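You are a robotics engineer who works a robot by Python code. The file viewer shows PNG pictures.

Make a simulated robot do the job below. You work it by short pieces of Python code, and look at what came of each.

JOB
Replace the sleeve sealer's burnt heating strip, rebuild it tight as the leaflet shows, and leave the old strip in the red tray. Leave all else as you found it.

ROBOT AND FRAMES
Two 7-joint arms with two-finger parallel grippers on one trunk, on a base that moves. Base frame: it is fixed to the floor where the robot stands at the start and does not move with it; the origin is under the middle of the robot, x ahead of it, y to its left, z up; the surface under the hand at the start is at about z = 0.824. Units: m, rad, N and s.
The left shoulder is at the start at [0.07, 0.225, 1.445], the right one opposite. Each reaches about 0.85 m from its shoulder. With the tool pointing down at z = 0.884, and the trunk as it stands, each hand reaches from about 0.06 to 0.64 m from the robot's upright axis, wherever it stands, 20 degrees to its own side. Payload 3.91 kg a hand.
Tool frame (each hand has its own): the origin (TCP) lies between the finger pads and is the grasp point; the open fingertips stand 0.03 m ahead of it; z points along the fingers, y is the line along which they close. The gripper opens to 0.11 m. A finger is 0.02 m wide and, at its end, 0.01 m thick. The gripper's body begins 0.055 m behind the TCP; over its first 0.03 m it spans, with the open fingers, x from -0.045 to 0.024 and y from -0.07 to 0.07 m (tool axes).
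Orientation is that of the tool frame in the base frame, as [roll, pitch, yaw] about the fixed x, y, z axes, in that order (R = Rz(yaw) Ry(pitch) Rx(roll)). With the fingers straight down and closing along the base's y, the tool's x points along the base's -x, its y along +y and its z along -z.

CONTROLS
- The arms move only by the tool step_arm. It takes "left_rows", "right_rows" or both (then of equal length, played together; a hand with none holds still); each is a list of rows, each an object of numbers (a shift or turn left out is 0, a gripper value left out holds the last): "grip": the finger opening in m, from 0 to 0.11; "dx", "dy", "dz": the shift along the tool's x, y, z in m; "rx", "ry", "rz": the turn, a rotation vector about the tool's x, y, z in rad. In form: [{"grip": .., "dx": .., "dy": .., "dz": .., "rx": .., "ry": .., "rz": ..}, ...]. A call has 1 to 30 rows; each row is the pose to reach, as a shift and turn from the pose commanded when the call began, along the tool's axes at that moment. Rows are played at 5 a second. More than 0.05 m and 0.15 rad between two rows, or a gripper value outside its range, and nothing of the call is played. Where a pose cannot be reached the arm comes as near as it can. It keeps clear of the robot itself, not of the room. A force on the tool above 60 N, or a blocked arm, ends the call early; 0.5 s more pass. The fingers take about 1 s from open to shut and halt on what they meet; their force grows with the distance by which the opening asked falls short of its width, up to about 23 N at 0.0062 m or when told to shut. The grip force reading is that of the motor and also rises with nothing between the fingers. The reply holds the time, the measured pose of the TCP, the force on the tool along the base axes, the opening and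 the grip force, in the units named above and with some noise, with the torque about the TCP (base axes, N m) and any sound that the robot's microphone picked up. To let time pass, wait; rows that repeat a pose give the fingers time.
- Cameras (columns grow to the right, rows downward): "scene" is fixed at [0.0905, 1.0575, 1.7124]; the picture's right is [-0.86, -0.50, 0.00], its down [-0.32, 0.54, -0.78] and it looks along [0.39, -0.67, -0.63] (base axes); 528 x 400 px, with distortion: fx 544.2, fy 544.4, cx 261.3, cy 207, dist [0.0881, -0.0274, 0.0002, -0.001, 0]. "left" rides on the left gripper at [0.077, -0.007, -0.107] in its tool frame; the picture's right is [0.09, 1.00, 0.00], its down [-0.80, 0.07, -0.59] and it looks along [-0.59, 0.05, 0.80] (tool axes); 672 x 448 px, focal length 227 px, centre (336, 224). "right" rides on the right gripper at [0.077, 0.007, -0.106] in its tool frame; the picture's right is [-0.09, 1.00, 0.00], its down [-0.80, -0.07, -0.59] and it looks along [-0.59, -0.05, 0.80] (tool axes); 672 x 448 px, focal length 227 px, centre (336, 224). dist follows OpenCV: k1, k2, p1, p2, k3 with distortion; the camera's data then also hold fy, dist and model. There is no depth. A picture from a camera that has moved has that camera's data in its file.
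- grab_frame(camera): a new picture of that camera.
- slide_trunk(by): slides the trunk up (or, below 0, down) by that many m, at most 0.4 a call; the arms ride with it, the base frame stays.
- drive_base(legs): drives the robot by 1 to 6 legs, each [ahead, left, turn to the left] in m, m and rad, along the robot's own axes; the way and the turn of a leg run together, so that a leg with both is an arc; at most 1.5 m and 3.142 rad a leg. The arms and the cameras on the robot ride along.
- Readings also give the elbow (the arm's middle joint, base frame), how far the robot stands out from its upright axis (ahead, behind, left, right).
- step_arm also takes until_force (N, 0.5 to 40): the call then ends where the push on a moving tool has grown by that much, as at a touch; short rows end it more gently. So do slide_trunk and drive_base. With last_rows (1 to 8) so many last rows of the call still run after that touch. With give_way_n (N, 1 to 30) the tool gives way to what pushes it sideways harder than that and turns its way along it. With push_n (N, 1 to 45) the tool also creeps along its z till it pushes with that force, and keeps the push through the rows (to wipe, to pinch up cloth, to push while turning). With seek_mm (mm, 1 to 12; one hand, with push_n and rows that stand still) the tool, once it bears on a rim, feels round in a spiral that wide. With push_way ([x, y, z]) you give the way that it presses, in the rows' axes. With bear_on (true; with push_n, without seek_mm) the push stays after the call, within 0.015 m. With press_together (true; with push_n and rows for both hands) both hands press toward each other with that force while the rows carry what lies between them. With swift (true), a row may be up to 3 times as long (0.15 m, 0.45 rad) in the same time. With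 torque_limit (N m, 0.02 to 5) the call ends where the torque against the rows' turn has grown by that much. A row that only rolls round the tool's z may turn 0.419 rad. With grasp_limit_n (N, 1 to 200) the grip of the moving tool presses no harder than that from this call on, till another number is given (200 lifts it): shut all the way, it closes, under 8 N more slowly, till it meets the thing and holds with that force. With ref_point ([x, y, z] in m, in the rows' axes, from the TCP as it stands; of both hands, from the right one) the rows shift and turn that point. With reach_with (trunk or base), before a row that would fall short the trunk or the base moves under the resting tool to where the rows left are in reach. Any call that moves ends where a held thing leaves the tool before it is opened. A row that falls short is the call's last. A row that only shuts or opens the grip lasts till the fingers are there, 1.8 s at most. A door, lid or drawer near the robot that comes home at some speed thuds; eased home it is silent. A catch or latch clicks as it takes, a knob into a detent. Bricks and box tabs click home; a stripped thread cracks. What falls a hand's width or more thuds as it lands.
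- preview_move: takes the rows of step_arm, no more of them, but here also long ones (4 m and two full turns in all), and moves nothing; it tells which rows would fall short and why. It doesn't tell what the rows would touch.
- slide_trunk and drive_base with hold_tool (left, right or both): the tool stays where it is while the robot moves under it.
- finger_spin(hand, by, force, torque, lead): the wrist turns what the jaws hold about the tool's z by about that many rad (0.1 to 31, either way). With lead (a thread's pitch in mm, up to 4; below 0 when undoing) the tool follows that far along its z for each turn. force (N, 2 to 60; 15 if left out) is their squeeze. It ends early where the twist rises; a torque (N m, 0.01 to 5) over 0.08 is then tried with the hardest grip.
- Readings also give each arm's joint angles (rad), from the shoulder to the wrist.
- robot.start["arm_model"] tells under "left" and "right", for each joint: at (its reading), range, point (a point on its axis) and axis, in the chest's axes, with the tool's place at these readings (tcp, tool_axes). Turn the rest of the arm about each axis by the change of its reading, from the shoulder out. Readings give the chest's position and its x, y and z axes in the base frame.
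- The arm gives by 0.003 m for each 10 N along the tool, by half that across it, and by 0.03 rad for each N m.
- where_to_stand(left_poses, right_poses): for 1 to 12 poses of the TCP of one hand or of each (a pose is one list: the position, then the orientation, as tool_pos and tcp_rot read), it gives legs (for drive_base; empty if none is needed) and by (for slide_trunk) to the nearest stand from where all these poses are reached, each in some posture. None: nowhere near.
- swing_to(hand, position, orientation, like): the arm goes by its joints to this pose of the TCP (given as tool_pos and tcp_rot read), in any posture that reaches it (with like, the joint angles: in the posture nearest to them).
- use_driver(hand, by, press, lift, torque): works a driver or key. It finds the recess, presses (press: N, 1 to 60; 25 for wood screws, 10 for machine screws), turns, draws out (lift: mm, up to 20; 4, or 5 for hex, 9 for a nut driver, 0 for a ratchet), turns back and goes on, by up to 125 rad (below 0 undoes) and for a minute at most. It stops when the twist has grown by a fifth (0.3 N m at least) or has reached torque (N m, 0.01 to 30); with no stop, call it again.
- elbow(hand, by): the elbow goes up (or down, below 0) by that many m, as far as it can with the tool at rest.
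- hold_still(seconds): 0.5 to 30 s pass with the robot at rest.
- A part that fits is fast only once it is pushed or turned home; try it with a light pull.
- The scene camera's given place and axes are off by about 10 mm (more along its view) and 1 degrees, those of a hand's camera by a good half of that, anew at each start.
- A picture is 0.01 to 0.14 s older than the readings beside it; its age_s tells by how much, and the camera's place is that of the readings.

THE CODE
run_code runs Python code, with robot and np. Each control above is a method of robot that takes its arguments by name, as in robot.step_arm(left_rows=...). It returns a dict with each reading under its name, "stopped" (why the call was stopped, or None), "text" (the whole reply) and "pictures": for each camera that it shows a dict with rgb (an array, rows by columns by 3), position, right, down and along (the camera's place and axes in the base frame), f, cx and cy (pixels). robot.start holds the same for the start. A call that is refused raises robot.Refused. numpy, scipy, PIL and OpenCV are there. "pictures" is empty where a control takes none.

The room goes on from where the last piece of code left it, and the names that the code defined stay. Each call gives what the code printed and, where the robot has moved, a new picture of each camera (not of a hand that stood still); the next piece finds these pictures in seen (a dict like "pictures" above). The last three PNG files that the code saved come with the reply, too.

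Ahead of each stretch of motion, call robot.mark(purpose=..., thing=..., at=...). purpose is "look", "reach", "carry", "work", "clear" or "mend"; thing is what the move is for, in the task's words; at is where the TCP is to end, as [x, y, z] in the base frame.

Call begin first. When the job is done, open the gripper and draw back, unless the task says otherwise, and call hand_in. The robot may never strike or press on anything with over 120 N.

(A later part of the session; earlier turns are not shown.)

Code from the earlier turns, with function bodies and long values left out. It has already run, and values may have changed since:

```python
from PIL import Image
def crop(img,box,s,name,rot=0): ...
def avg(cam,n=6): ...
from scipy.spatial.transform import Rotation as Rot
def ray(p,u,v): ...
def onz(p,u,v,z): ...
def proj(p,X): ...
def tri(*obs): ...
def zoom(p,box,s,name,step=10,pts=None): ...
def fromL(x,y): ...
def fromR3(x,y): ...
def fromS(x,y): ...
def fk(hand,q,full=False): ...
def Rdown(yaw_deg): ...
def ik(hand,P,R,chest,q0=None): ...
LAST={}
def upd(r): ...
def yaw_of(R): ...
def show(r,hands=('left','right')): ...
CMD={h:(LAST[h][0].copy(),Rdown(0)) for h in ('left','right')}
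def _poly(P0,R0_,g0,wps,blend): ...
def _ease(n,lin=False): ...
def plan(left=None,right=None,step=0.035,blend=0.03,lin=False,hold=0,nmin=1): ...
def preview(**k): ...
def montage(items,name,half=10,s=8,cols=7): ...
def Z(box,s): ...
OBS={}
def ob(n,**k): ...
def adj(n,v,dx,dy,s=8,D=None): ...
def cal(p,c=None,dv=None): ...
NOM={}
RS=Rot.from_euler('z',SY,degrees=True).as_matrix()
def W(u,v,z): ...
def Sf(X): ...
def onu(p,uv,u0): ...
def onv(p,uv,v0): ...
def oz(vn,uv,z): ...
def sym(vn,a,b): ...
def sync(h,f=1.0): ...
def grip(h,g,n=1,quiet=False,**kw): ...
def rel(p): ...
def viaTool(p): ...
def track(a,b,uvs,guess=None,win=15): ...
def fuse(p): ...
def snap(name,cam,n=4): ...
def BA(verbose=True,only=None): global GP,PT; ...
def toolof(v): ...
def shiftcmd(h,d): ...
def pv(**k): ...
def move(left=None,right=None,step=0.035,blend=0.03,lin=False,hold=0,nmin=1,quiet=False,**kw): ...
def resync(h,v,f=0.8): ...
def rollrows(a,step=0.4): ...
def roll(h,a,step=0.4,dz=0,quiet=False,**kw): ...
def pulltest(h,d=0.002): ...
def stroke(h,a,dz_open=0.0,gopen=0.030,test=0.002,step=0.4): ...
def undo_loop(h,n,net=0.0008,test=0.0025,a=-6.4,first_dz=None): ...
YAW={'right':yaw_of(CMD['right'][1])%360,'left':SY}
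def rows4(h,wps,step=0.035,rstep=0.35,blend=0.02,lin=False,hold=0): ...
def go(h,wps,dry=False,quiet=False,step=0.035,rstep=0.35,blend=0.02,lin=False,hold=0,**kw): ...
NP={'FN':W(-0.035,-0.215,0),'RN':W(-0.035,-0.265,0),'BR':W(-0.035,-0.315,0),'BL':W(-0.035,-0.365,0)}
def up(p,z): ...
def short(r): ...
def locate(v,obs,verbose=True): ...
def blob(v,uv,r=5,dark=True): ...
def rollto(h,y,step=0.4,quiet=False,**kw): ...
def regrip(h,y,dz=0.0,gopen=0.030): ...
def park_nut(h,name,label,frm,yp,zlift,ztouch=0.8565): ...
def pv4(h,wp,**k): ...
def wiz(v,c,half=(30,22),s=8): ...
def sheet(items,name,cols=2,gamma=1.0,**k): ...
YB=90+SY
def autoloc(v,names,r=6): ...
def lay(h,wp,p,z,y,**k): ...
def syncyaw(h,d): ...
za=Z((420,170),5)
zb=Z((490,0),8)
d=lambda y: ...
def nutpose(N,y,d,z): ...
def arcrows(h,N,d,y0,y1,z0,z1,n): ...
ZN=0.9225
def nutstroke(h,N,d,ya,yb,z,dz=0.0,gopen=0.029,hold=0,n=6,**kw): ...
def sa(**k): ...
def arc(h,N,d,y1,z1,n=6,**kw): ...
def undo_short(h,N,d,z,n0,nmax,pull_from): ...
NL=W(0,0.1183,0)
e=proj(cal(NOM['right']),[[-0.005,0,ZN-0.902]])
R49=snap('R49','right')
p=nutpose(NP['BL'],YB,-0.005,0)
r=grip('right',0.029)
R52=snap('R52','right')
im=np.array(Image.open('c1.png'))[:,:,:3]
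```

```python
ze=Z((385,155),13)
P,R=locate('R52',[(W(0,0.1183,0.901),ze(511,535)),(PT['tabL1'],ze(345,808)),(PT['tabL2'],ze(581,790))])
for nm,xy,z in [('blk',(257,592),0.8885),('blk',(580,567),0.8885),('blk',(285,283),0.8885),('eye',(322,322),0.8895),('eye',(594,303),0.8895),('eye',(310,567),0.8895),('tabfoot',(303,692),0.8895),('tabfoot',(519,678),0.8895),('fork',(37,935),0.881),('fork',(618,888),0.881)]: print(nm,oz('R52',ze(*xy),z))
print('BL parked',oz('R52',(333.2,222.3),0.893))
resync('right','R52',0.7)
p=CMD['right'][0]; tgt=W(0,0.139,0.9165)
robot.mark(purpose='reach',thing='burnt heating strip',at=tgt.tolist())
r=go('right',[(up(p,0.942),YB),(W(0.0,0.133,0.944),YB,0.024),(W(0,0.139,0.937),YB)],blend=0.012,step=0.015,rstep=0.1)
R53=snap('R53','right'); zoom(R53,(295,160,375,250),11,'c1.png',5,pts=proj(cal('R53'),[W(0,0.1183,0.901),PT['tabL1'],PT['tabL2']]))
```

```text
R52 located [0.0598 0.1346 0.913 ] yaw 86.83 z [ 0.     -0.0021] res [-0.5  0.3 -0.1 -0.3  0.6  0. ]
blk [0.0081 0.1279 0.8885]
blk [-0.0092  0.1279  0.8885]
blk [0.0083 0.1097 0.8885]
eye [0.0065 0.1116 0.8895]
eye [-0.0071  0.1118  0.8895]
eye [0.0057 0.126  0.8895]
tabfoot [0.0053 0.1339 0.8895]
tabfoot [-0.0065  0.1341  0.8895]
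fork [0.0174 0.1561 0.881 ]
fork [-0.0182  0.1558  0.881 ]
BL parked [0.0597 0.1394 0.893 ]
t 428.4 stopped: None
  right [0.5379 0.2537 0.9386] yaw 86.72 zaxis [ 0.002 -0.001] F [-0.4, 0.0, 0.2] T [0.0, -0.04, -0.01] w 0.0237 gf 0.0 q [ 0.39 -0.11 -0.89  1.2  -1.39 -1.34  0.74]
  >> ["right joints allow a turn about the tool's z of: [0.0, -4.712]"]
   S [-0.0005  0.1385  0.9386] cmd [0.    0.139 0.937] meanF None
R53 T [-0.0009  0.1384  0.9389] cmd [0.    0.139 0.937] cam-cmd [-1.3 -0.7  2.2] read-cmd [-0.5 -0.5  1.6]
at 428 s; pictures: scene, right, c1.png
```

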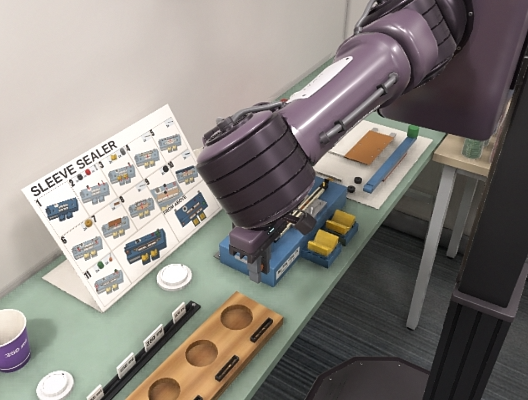

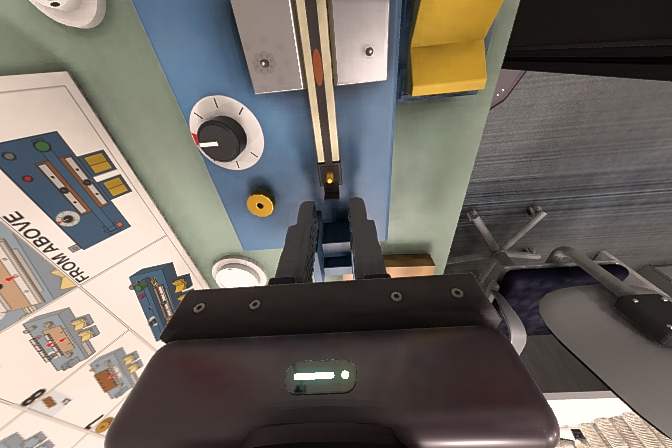

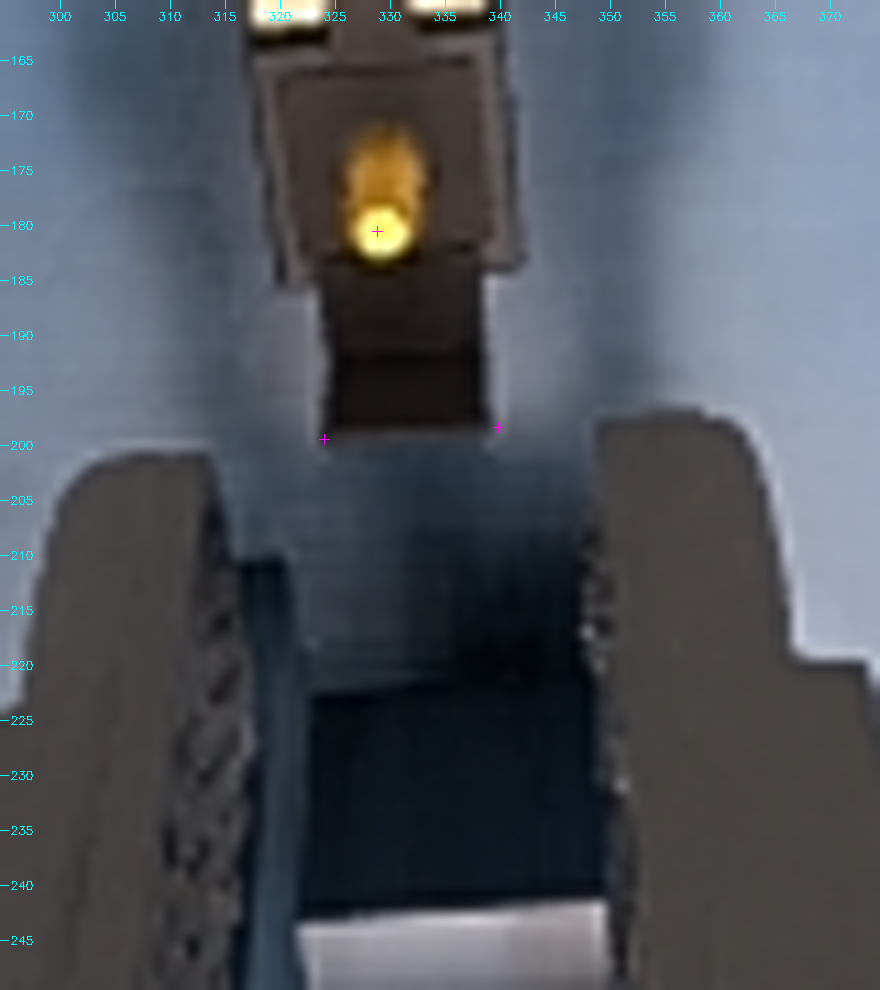

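```python
resync('right','R53',0.6)
print(pv4('right',[(W(0,0.1393,0.9165),YB),(W(0,0.1393,0.94),YB),(W(0,0.1,0.95),YB)],step=0.007,rstep=0.1,blend=0.001))
r=go('right',[(W(-0.0003,0.1393,0.9165),YB,0.02)],step=0.007,rstep=0.1,until_force=4)
if r and not r['stopped'] and not short(r):
    r=grip('right',0.0)
R54=snap('R54','right'); zoom(R54,(295,160,375,250),11,'c1.png',5,pts=proj(cal('R54'),[W(0,0.1183,0.901),PT['tabL1'],PT['tabL2']]))
```

```text
16 every row is in reach
t 429.9 stopped: None
  right [0.5387 0.2548 0.9166] yaw 86.84 zaxis [ 0.    -0.005] F [0.1, 0.2, 0.2] T [0.02, 0.03, -0.04] w 0.021 gf 0.1 q [ 0.4  -0.08 -0.95  1.16 -1.21 -1.28  0.61]
  >> ["right joints allow a turn about the tool's z of: [3.316, -4.712]"]
   S [0.0002 0.1397 0.9166] cmd [-0.0003  0.1393  0.9165] meanF None
t 430.7 stopped: None
  right [0.5394 0.2546 0.9173] yaw 86.84 zaxis [ 0.    -0.006] F [0.5, -0.7, 0.2] T [0.02, -0.04, -0.01] w 0.0113 gf 22.9 q [ 0.4  -0.09 -0.95  1.16 -1.22 -1.28  0.61]
  >> ["right joints allow a turn about the tool's z of: [3.316, -4.712]"]
R54 T [-0.      0.1398  0.917 ] cmd [-0.0003  0.1393  0.9165] cam-cmd [-0.7  0.9  0.2] read-cmd [1.3 0.1 0.8]
at 431 s; pictures: scene, right, c1.png
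```

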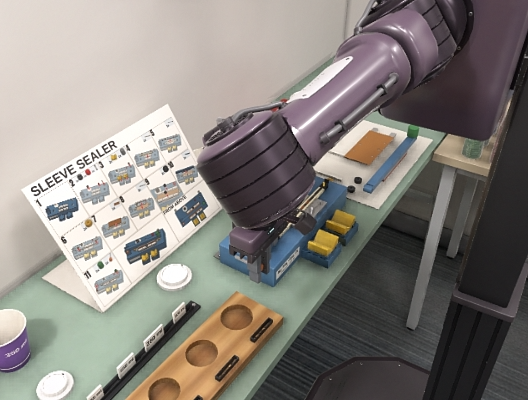

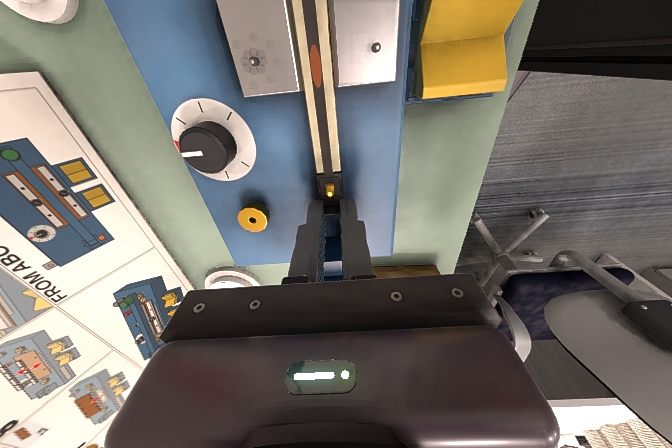

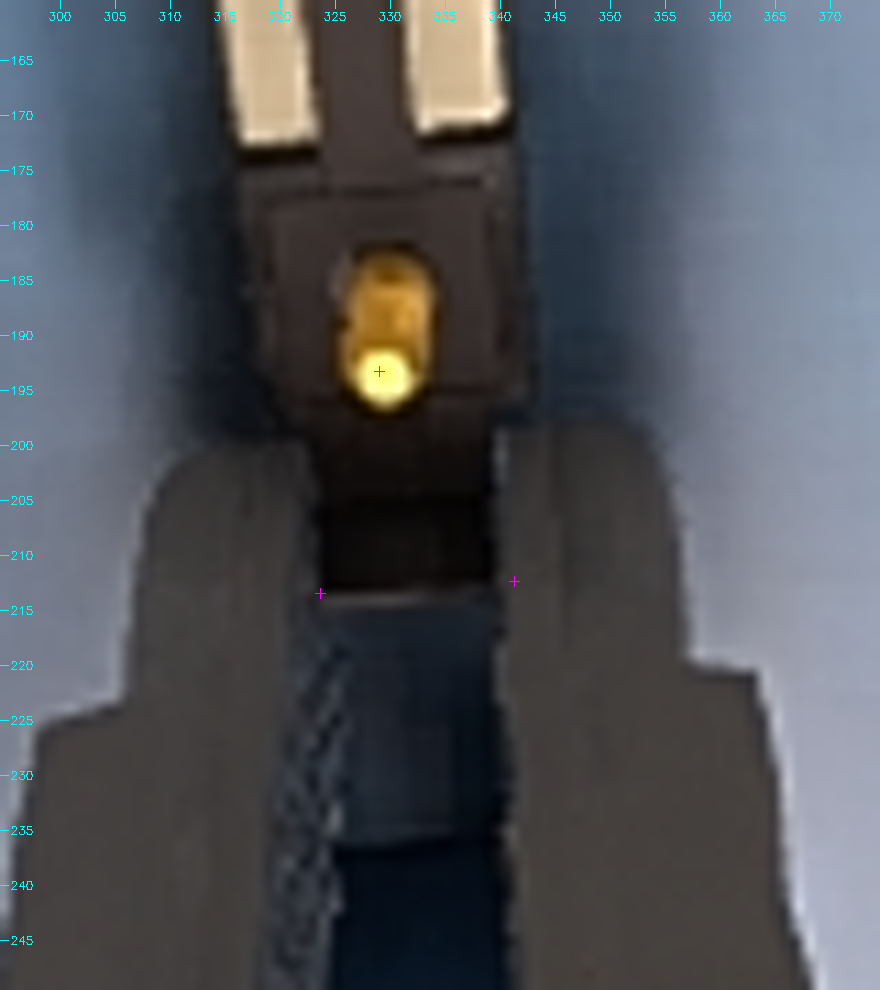

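```python
robot.mark(purpose='carry',thing='burnt heating strip',at=W(0.32,-0.245,0.865).tolist())
r=go('right',[(W(-0.0003,0.1393,0.941),YB)],step=0.004,rstep=0.1,until_force=5)
R55=snap('R55','right'); L14=snap('L14','left')
zoom(R55,(260,0,400,240),4.5,'c1.png',10); zoom(L14,(0,150,220,260),6,'c2.png',10)
crop(avg('scene')['rgb'],(290,150,370,230),12,'c3.png')
```

```text
t 433.7 stopped: None
  right [0.5393 0.2554 0.9409] yaw 86.78 zaxis [ 0.    -0.007] F [0.0, 0.4, 0.3] T [0.02, -0.01, -0.01] w 0.0113 gf 22.4 q [ 0.18 -0.13 -0.74  1.34 -0.94 -1.54  0.18]
  >> ["right joints allow a turn about the tool's z of: [2.967, 0.0]"]
   S [0.0008 0.1403 0.9409] cmd [-0.0003  0.1393  0.941 ] meanF None
R55 T [0.0003 0.1403 0.9403] cmd [-0.0003  0.1393  0.941 ] cam-cmd [ 0.1  1.  -1.2] read-cmd [ 1.2  0.9 -0.1]
L14 T [-0.1015  0.3342  1.0331] cmd [-0.1021  0.3355  0.9871] cam-cmd [ 0.8 -1.4 46.3] read-cmd [ 0.2 -1.2 45.8]
at 434 s; pictures: scene, right, c1.png, c2.png, c3.png
```

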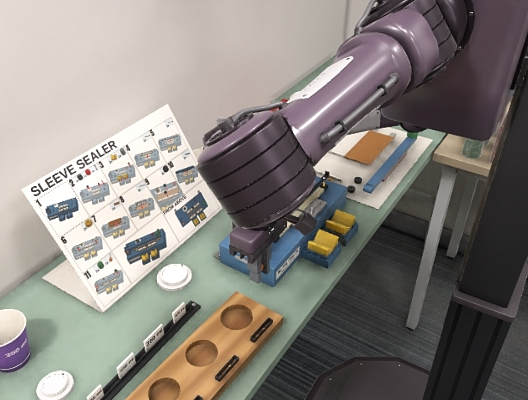

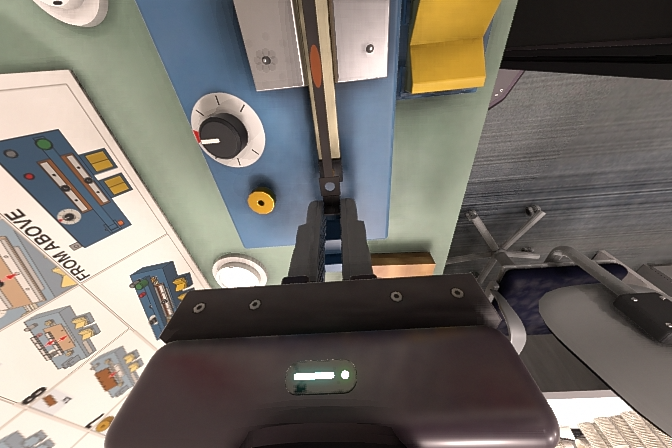

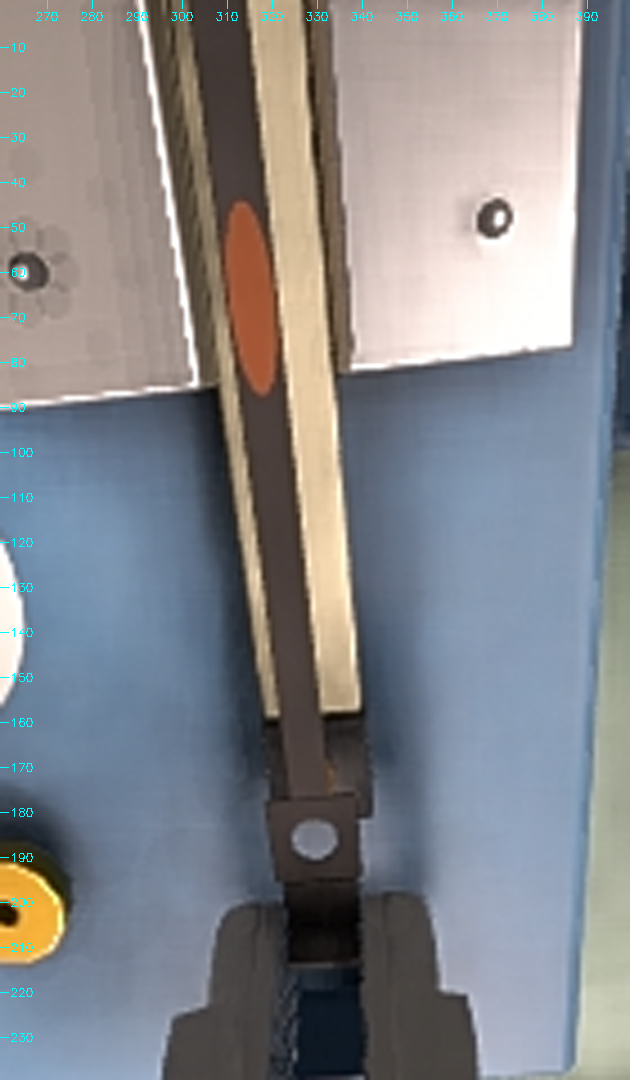

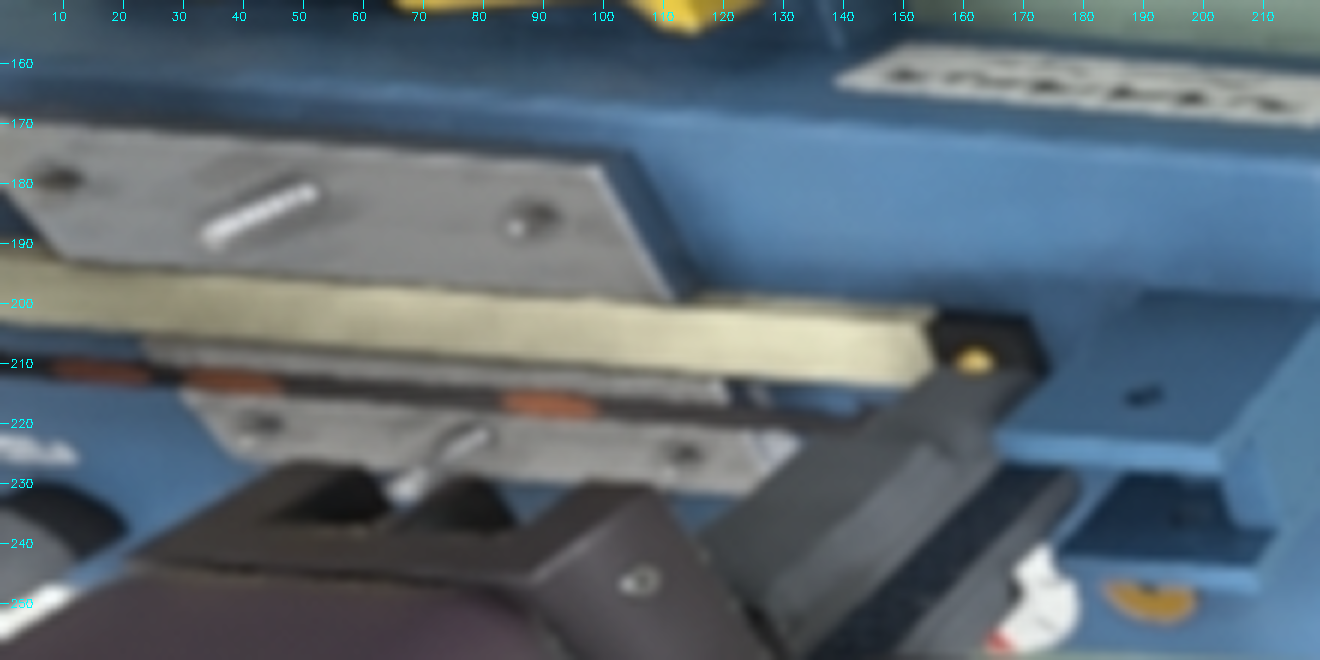

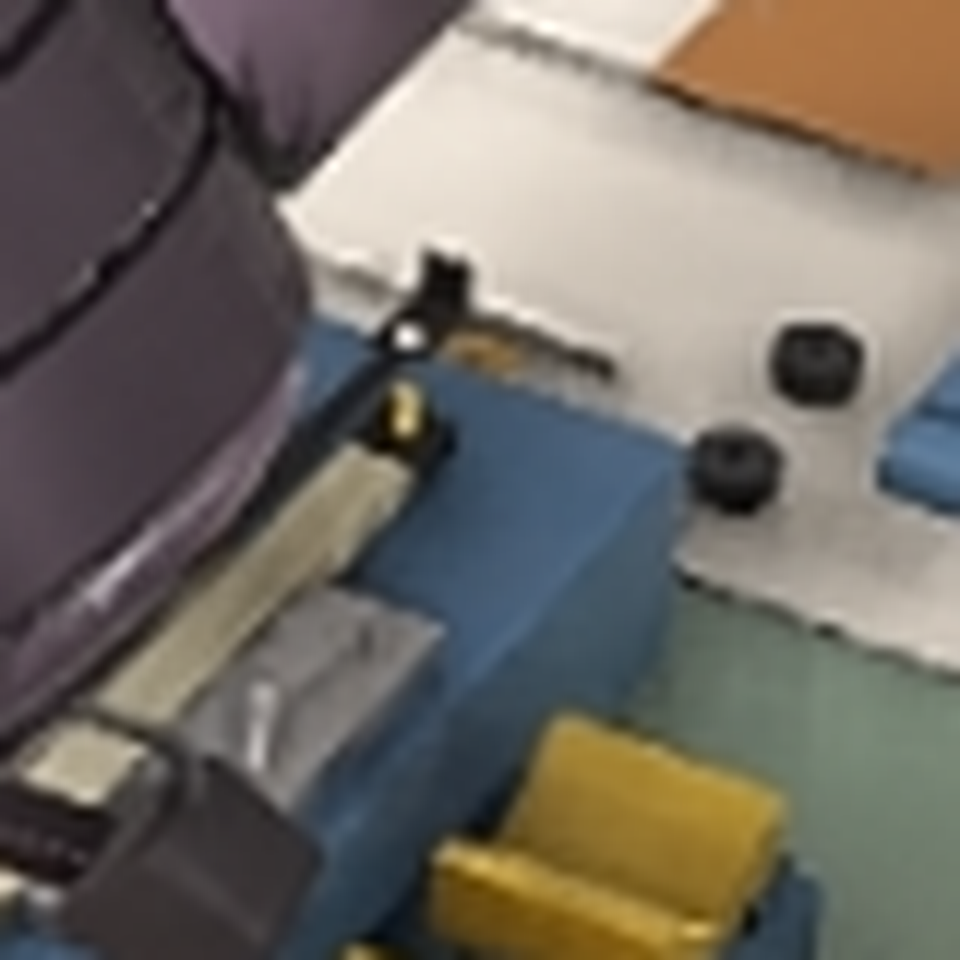

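```python
print('wall',oz('R19',za(1255,372),0.824),oz('R19',za(890,1040),0.824))
def Rlean(y,a): return Rot.from_rotvec(RS@np.array([0,-np.radians(a),0])).as_matrix()@Rdown(y)
print(Rlean(YB,15)[:,2])
for a in (10,15,20):
    k=dict(right=[(W(0,0.09,0.952),Rdown(YB)),(W(0.01,-0.06,0.975),Rdown(YB)),(W(0.2,-0.245,0.96),Rlean(YB,a*0.6)),(W(0.325,-0.25,0.915),Rlean(YB,a)),(W(0.33,-0.25,0.885),Rlean(YB,a))])
    print(a,pv(**k,blend=0.04))
    q,e,er=ik('right',W(0.33,-0.25,0.862),Rlean(YB,a),np.array(LAST['r']['chest position']),[.8,0,0,.5,-.4,-1.3,-1.3]); print(q.round(2),e)
```

```text
wall [ 0.4157 -0.3174  0.824 ] [ 0.4242 -0.8455  0.824 ]
[ 0.2584 -0.0149 -0.9659]
10 right hand would fall short: row 21 (row 21: the arm is stretched; short by 0.005 m and 0.0 rad; the last pose is in reach with the trunk moved by -0.15 m; with reach_with the robot looks for a place from which the rows are in reach)
[ 0.86  0.12  0.13  0.12  0.   -0.77 -1.69] 14.101582003554359
15 every row is in reach
[ 0.85  0.12  0.15  0.12  0.   -0.7  -1.7 ] 6.725487573921117
20 every row is in reach
[ 0.81  0.14  0.04  0.16 -0.11 -0.63 -1.55] 0.008423792280501448
at 434 s; pictures: scene
```

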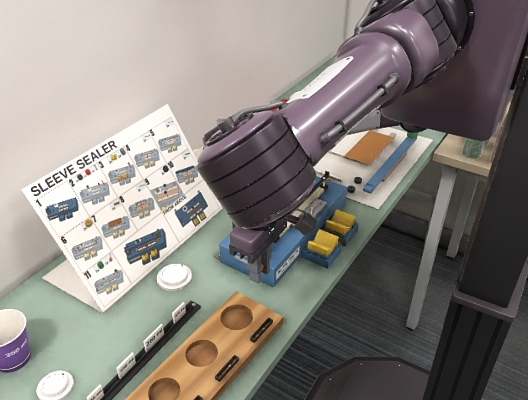

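```python
a=25
k=dict(right=[(W(0,0.09,0.952),Rdown(YB)),(W(0.01,-0.06,0.978),Rdown(YB)),(W(0.2,-0.245,0.96),Rlean(YB,a*0.6)),(W(0.315,-0.25,0.915),Rlean(YB,a)),(W(0.322,-0.25,0.89),Rlean(YB,a))])
t=pv(**k,blend=0.04,step=0.032); print(t)
if 'every' in t:
    r=move(**k,blend=0.04,step=0.032)
    R56=snap('R56','right'); crop(avg('scene')['rgb'],(200,80,340,200),8,'c3.png')
```

```text
every row is in reach
t 439.5 stopped: None
  right [ 0.8397 -0.1531  0.8898] yaw 87.20 zaxis [ 0.421 -0.028] F [0.3, -0.3, -0.5] T [0.01, 0.05, 0.01] w 0.0113 gf 23.0 q [ 0.51  0.26 -0.19  0.75 -0.34 -0.75 -1.11]
  >> ["right joints allow a turn about the tool's z of: [6.283, -3.84]"]
   S [ 0.3242 -0.2502  0.8898] err mm [ 2.2 -0.2 -0.2] deg [-0.4   0.06  0.31] meanF None
R56 T [ 0.3246 -0.2496  0.8898] cmd [ 0.322 -0.25   0.89 ] cam-cmd [ 3.   0.9 -0.2] read-cmd [ 2.2 -0.4 -0.2]
at 439 s; pictures: scene, right, c3.png
```

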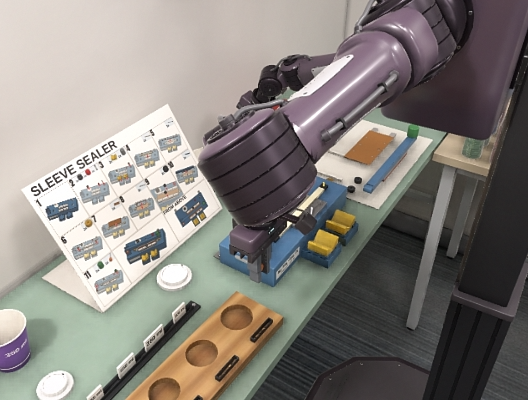

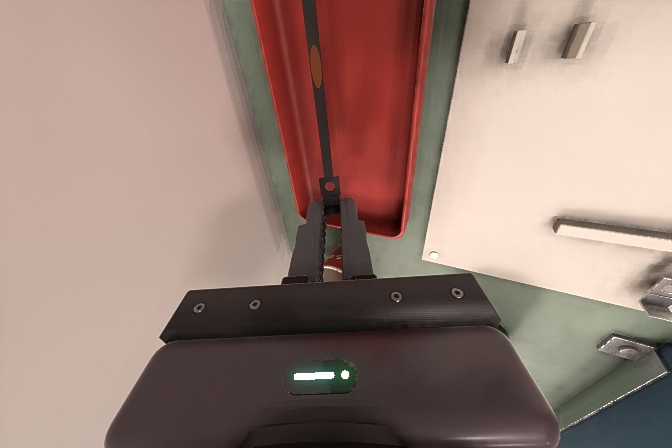

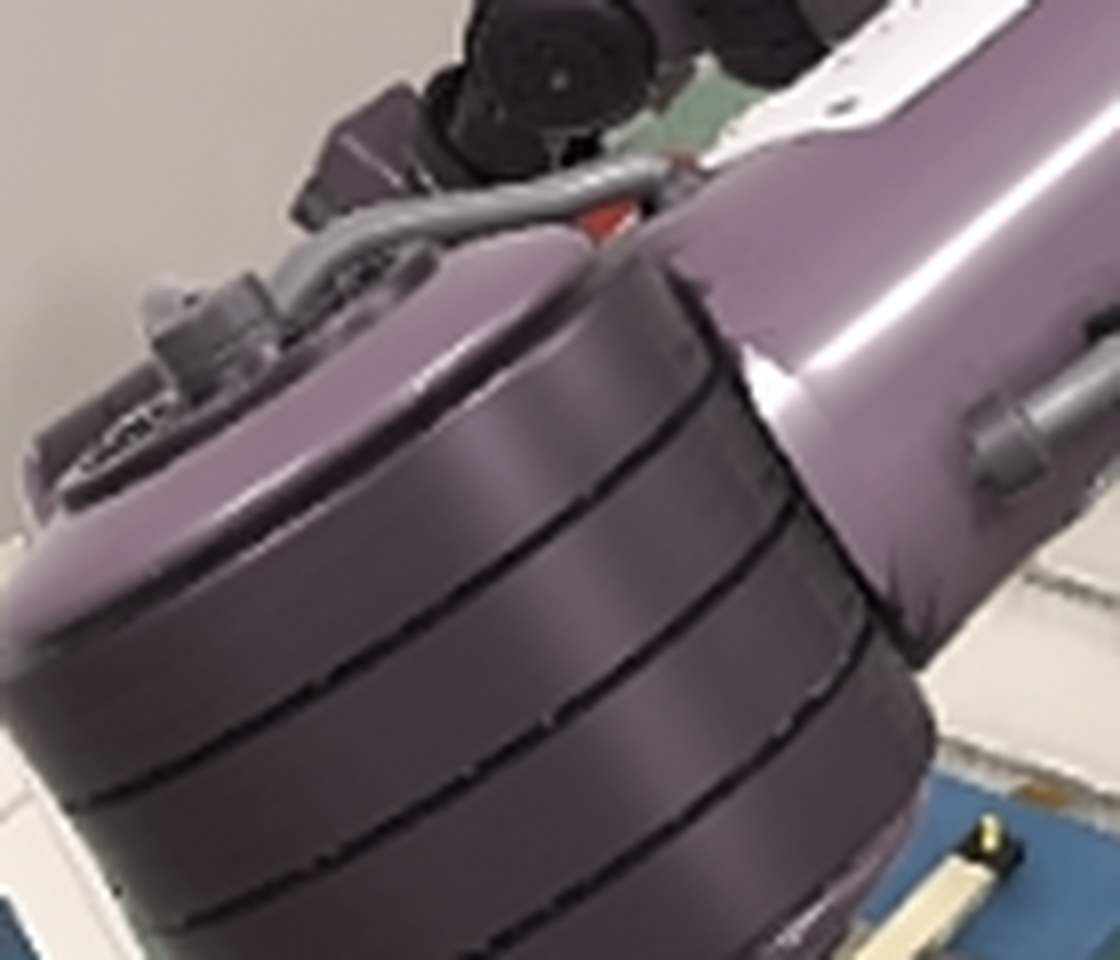

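```python
X,e=tri((cal('R56'),403,235.5),(cal('R19'),*za(848,325))); print(Sf(X),e)
print(oz('R56',(403,235.5),0.845),oz('R56',(301,216),0.845),oz('R56',(434,2),0.845),oz('R56',(251,2),0.845))
X,e=tri((cal('R32'),110,383),(cal('R19'),*za(848,325))); print(Sf(X),e)
X,e=tri((cal('R19'),*za(700,883)),(cal('R6'),660,305)); print(Sf(X),e)
RT=Rlean(YB,25)
r=move(right=[(W(0.322,-0.25,0.8635),RT)],step=0.005,until_force=2.5)
R57=snap('R57','right')
```

```text
[ 0.2868 -0.2228  0.8439] [0.4, 0.4]
[ 0.2863 -0.2239  0.845 ] [ 0.382  -0.2228  0.845 ] [ 0.2845 -0.3575  0.845 ] [ 0.385  -0.3714  0.845 ]
[ 0.3242 -0.2608  0.8409] [25.6, 25.6]
[ 0.2881 -0.5443  0.8362] [8.2, 8.2]
t 441.6 stopped: None
  right [ 0.8388 -0.1527  0.8643] yaw 86.91 zaxis [ 0.42  -0.028] F [-0.1, 0.9, -0.3] T [0.0, 0.03, 0.0] w 0.0113 gf 23.2 q [ 0.57  0.24 -0.22  0.57 -0.29 -0.64 -1.15]
  >> ["right joints allow a turn about the tool's z of: [6.283, -3.84]"]
   S [ 0.3233 -0.2499  0.8643] err mm [1.3 0.1 0.8] deg [-0.28  0.12  0.08] meanF None
R57 T [ 0.3231 -0.2491  0.8634] cmd [ 0.322  -0.25    0.8635] cam-cmd [ 1.   1.6 -0.9] read-cmd [1.3 0.  0.8]
at 442 s; pictures: scene, right
```

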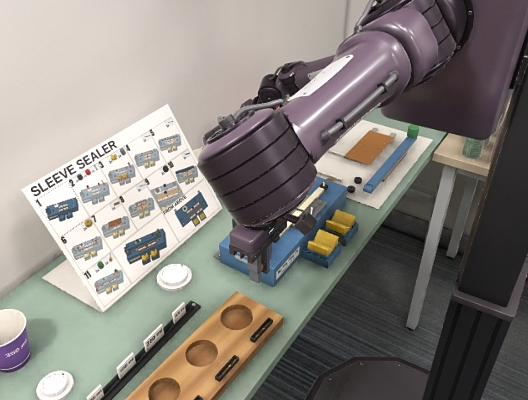

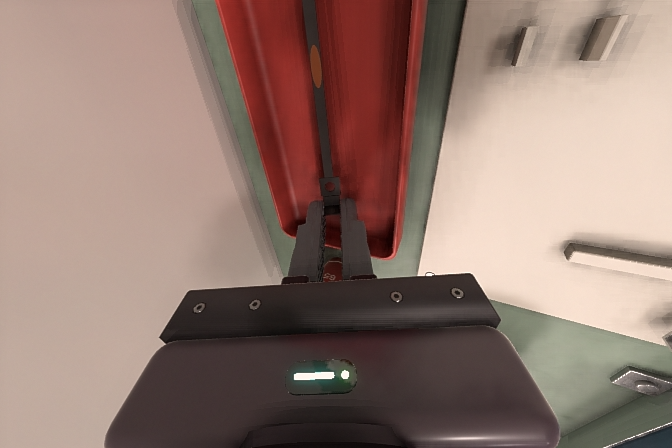

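```python
robot.mark(purpose='clear',thing='burnt heating strip',at=W(0.305,-0.25,0.91).tolist())
r=grip('right',0.02); R58=snap('R58','right')
robot.mark(purpose='reach',thing='new heating strip',at=W(0.133,-0.377,0.8595).tolist())
k=dict(right=[(W(0.306,-0.25,0.905),RT),(W(0.2,-0.33,0.91),Rlean(YB,8)),(W(0.133,-0.377,0.90),Rdown(YB),0.016),(W(0.133,-0.377,0.878),Rdown(YB))])
t=pv(**k,blend=0.02,step=0.025); print(t)
if 'every' in t:
    r=move(**k,blend=0.02,step=0.025); YAW['right']=YB
    R59=snap('R59','right'); zoom(R59,(260,0,400,290),4,'c1.png',10)
Image.fromarray(R58['rgb']).save('c2.png')
```

```text
t 442.6 stopped: None
  right [ 0.8391 -0.1527  0.8648] yaw 86.92 zaxis [ 0.421 -0.026] F [0.1, 0.8, 0.3] T [-0.01, -0.02, 0.03] w 0.0202 gf 0.0 q [ 0.57  0.24 -0.22  0.58 -0.3  -0.64 -1.15]
  >> ["right joints allow a turn about the tool's z of: [6.283, -3.84]"]
R58 T [ 0.3228 -0.2492  0.8649] cmd [ 0.322  -0.25    0.8635] cam-cmd [0.1 1.5 1.4] read-cmd [1.6 0.  1.3]
every row is in reach
t 446.7 stopped: None
  right [ 0.6439 -0.2684  0.8797] yaw 86.95 zaxis [ 0.003 -0.001] F [-0.4, 1.2, -0.1] T [0.01, -0.01, 0.02] w 0.0162 gf 0.1 q [ 0.17  0.36  0.31  1.07 -0.92 -1.21 -1.01]
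  >> ["right joints allow a turn about the tool's z of: [6.283, -2.967]"]
   S [ 0.1354 -0.3766  0.8797] err mm [2.4 0.4 1.7] deg [-0.07 -0.15  0.25] meanF None
R59 T [ 0.1354 -0.3767  0.88  ] cmd [ 0.133 -0.377  0.878] cam-cmd [2.5 0.2 2.3] read-cmd [2.4 0.2 1.7]
at 447 s; pictures: scene, right, c1.png, c2.png
```

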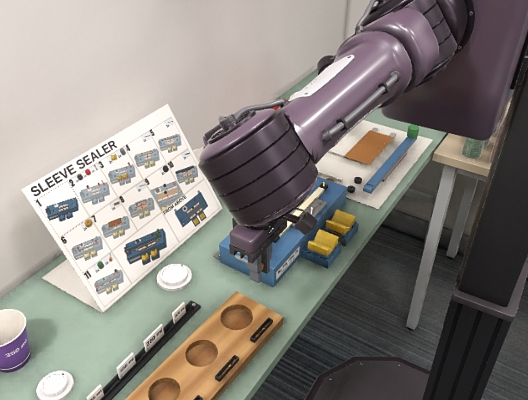

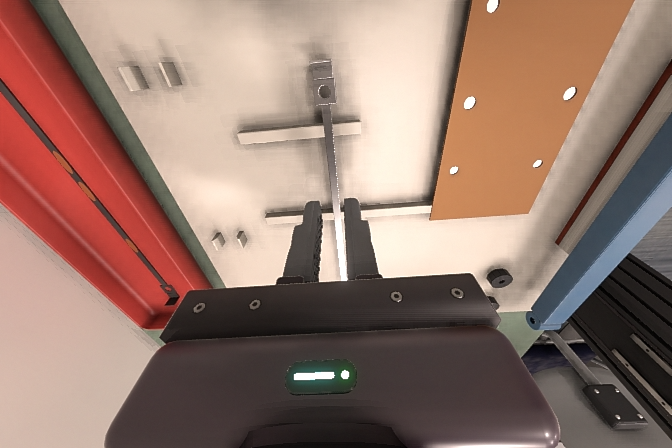

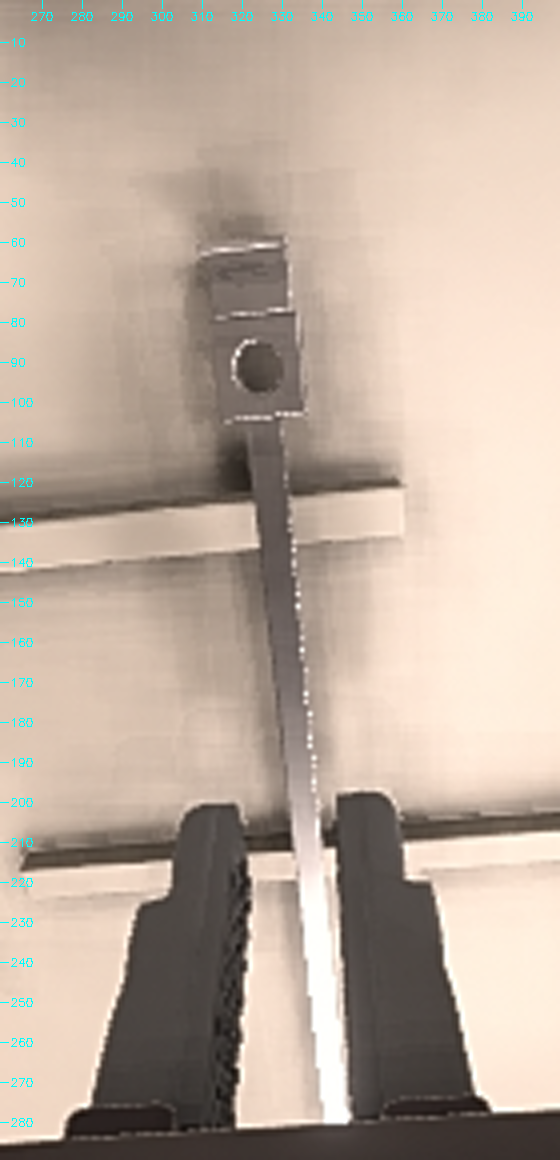

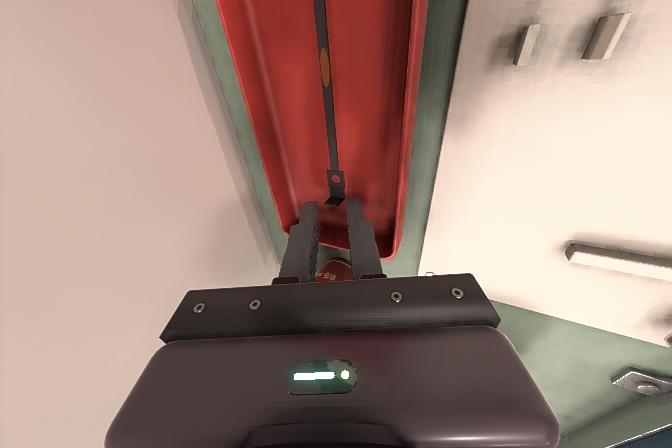

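```python
zf=Z((260,0),4)
ob('eyeR',R59=zf(258,366),R37=zb(394,796),R32=(224.5,242.5),R5=(550,249.3))
ob('eyeL',R39=(165,58.2),R19=za(195,458),R45=(197.0,215.0),R40=(179.5,200))
montage([(n,v,uv) for n in ('eyeR','eyeL') for v,uv in OBS[n].items()],'c1.png',cols=8)
for n in ('eyeR','eyeL'):
    X,e=tri(*[(cal(v),*uv) for v,uv in OBS[n].items()]); print(n,Sf(X),e)
for xy in [(258,366),(267,430),(295,700),(338,1115)]: print(oz('R59',zf(*xy),0.8335))
print('rest2',oz('R59',zf(270,852),0.8325),oz('R59',zf(270,880),0.8325))
X,e=tri((cal('R59'),*zf(402,488)),(cal('R37'),*zb(150,490))); print('rest3 corner',Sf(X),e)
X,e=tri((cal('R59'),*zf(402,535)),(cal('R37'),*zb(195,342))); print('rest3 corner',Sf(X),e)
```

```text
eyeR [ 0.1332 -0.4523  0.834 ] [0.6, 0.6, 0.3, 0.4]
eyeL [ 0.1327 -0.217   0.8329] [0.5, 1.5, 0.5, 1.5]
[ 0.1336 -0.4526  0.8335]
[ 0.1332 -0.4437  0.8335]
[ 0.1331 -0.3974  0.8335]
[ 0.1328 -0.2781  0.8335]
rest2 [ 0.1417 -0.3628  0.8325] [ 0.1426 -0.3555  0.8325]
rest3 corner [ 0.1117 -0.4328  0.8309] [0.2, 0.2]
rest3 corner [ 0.1118 -0.4252  0.8309] [0.2, 0.2]
at 447 s; pictures: c1.png
```

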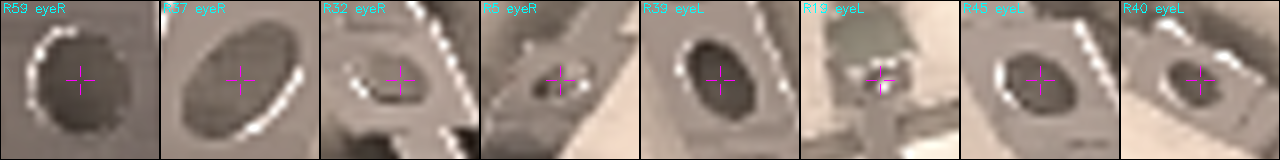

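```python
resync('right','R59',0.8); syncyaw('right',0.15)
r=go('right',[(W(0.1331,-0.378,0.872),YB),(W(0.1331,-0.378,0.8588),YB)],step=0.005,rstep=0.1,blend=0.003,until_force=3)
R60=snap('R60','right')
print([oz('R60',uv,0.833) for uv in [blob('R60',proj(cal('R60'),W(0.1332,-0.4524,0.833)),9)]])
zoom(R60,(280,40,390,290),4.5,'c1.png',10,pts=proj(cal(NOM['right']),[[x,0,0.026] for x in (0.0745,0.04,0,-0.04,-0.07)]))
```

```text
t 448.8 stopped: None
  right [ 0.6423 -0.2694  0.8583] yaw 86.44 zaxis [ 0.002 -0.001] F [-0.2, 0.1, 0.3] T [0.02, 0.01, -0.01] w 0.0162 gf 0.1 q [ 0.18  0.39  0.25  0.99 -0.84 -1.13 -1.05]
  >> ["right joints allow a turn about the tool's z of: [6.283, -3.665]"]
   S [ 0.1338 -0.3777  0.8583] cmd [ 0.1331 -0.378   0.8588] meanF None
R60 T [ 0.1336 -0.3773  0.8576] cmd [ 0.1331 -0.378   0.8588] cam-cmd [ 0.3  1.1 -1.9] read-cmd [ 0.8  0.3 -0.5]
[array([ 0.134 , -0.4512,  0.833 ])]
at 449 s; pictures: scene, right, c1.png
```

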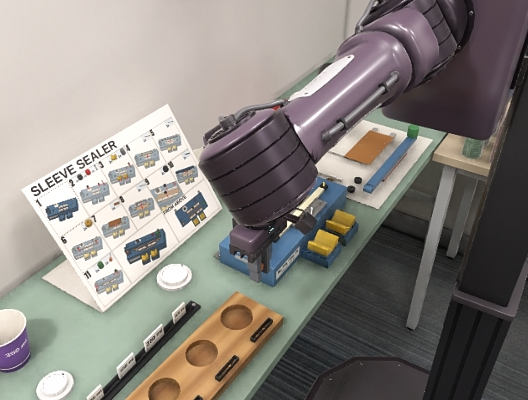

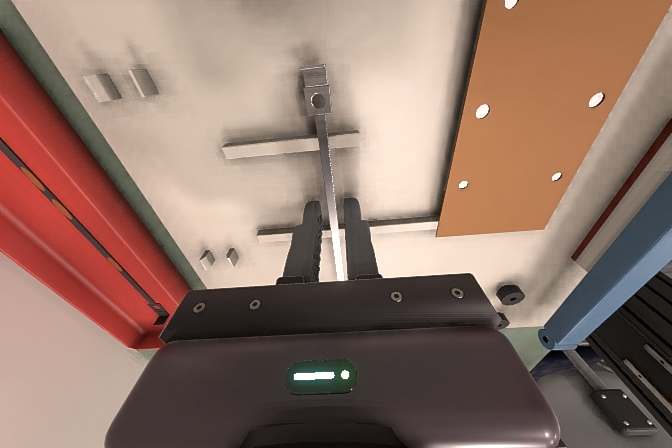

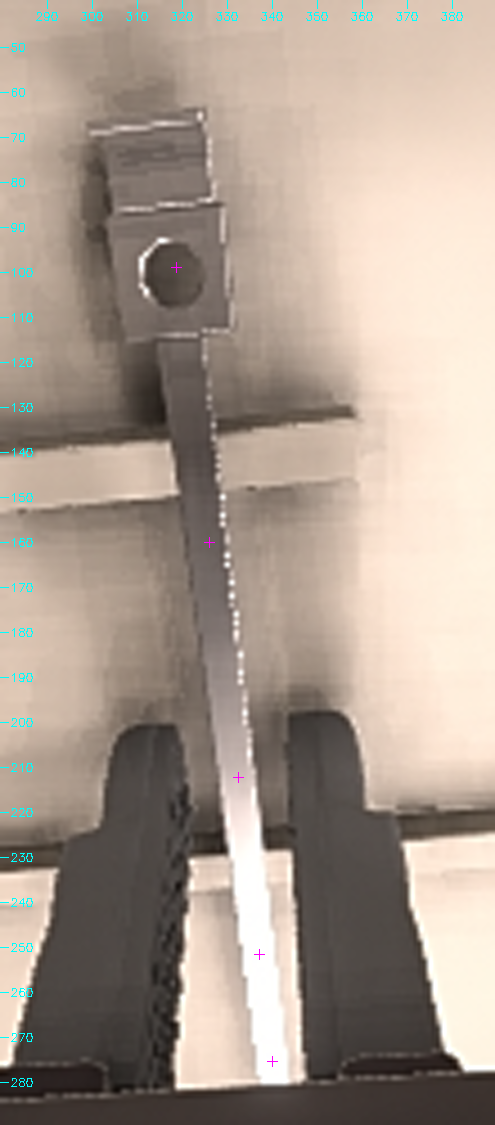

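```python
r=grip('right',0.0); R61=snap('R61','right')
if 0.004<r['right_grip_width']<0.007:
    robot.mark(purpose='carry',thing='new heating strip',at=W(0,-0.0445,0.919).tolist())
    r=go('right',[(W(0.1331,-0.378,0.885),YB)],step=0.008,rstep=0.1)
    R62=snap('R62','right')
    zoom(R62,(280,40,390,290),4.5,'c1.png',10,pts=proj(cal(NOM['right']),[[x,0,0.0255] for x in (0.0735,0.04,0,-0.04,-0.07)]))
    crop(avg('scene')['rgb'],(290,110,400,200),10,'c3.png')
```

```text
t 449.5 stopped: None
  right [ 0.6425 -0.2699  0.8585] yaw 86.44 zaxis [ 0.002 -0.001] F [0.1, 0.3, -0.3] T [-0.02, 0.0, -0.02] w 0.0049 gf 22.7 q [ 0.18  0.39  0.25  0.99 -0.84 -1.13 -1.05]
  >> ["right joints allow a turn about the tool's z of: [6.283, -3.665]"]
R61 T [ 0.1338 -0.3778  0.8578] cmd [ 0.1331 -0.378   0.8588] cam-cmd [ 0.5  0.6 -1.7] read-cmd [ 1.  -0.2 -0.3]
t 451.1 stopped: None
  right [ 0.6437 -0.2708  0.8846] yaw 86.44 zaxis [ 0.002 -0.001] F [-0.3, -0.2, -0.3] T [-0.05, 0.03, 0.02] w 0.0049 gf 23.4 q [ 0.17  0.36  0.33  1.08 -0.95 -1.23 -0.99]
  >> ["right joints allow a turn about the tool's z of: [6.283, -2.967]"]
   S [ 0.1353 -0.379   0.8846] cmd [ 0.1331 -0.378   0.885 ] meanF None
R62 T [ 0.1343 -0.3786  0.8847] cmd [ 0.1331 -0.378   0.885 ] cam-cmd [ 0.3 -0.3 -0.3] read-cmd [ 2.2 -1.1 -0.4]
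at 451 s; pictures: scene, right, c1.png, c3.png
```

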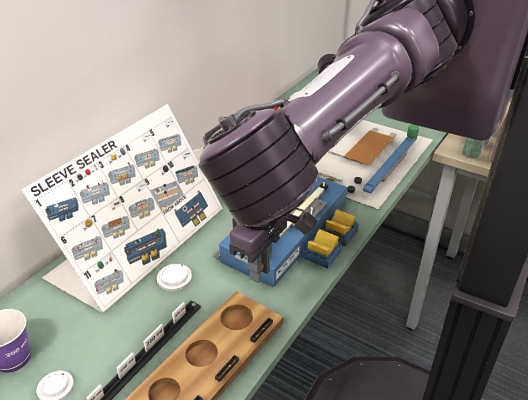

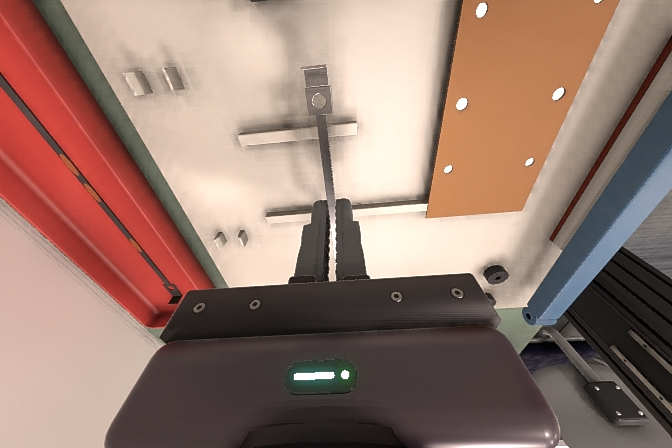

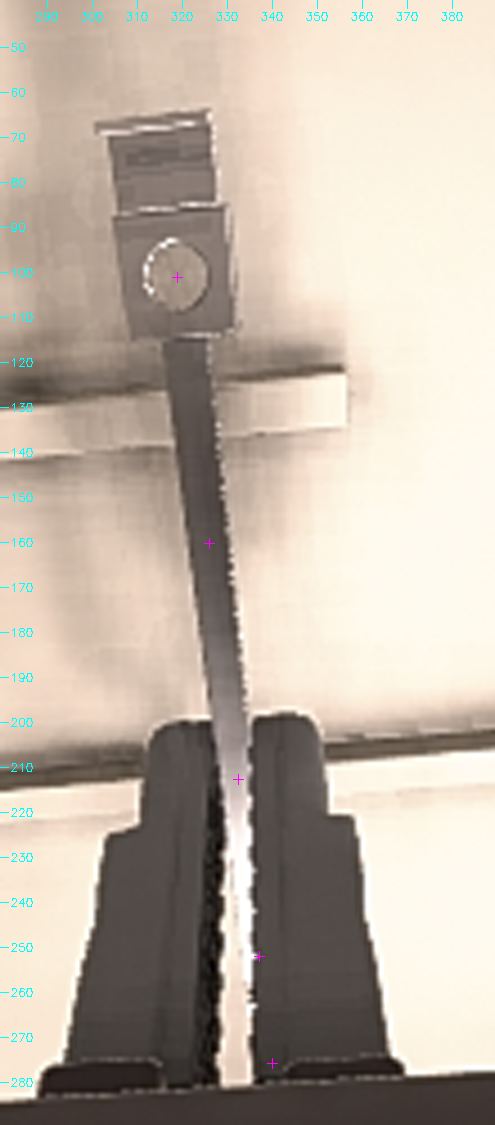

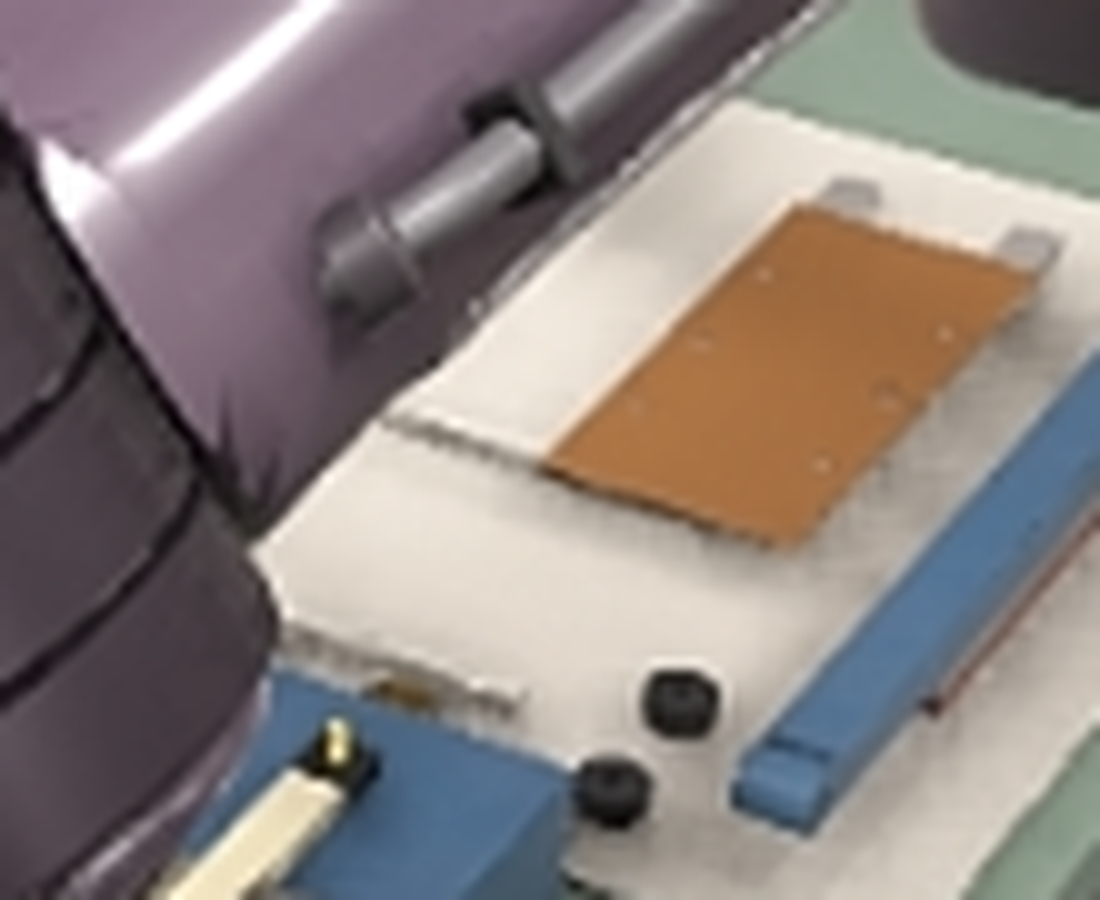

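```python
r=go('right',[(W(0.09,-0.37,0.955),YB),(W(0.0,-0.25,0.962),YB),(W(0,-0.0448,0.955),YB),(W(0,-0.0448,0.935),YB)],step=0.028,rstep=0.1,blend=0.02)
R63=snap('R63','right'); L15=snap('L15','left',8)
zoom(R63,(250,60,410,290),5,'c1.png',10,pts=proj(cal('R63'),[W(0,-0.1182,0.901),PT['SF'],PT['SR']])); zoom(L15,(110,185,210,245),12,'c2.png',10,pts=proj(cal('L15'),[W(0,0.1183,0.901)]))
```

```text
t 456.8 stopped: None
  right [0.5277 0.0717 0.9346] yaw 86.44 zaxis [-0.001 -0.002] F [0.3, 1.0, -1.0] T [-0.01, 0.01, -0.03] w 0.0049 gf 22.8 q [-0.26  0.12 -0.4   1.83 -0.33 -1.54 -0.76]
  >> ["right joints allow a turn about the tool's z of: [5.236, -3.142]"]
   S [-0.0002 -0.0438  0.9346] cmd [-0.     -0.0448  0.935 ] meanF None
R63 T [-0.0003 -0.0439  0.9345] cmd [-0.     -0.0448  0.935 ] cam-cmd [-0.4  0.8 -0.6] read-cmd [-0.1  1.  -0.4]
L15 T [-0.1023  0.3337  1.0329] cmd [-0.1021  0.3355  0.9871] cam-cmd [ 0.2 -1.  46.2] read-cmd [-0.8 -2.6 45.3]
at 457 s; pictures: scene, right, c1.png, c2.png
```

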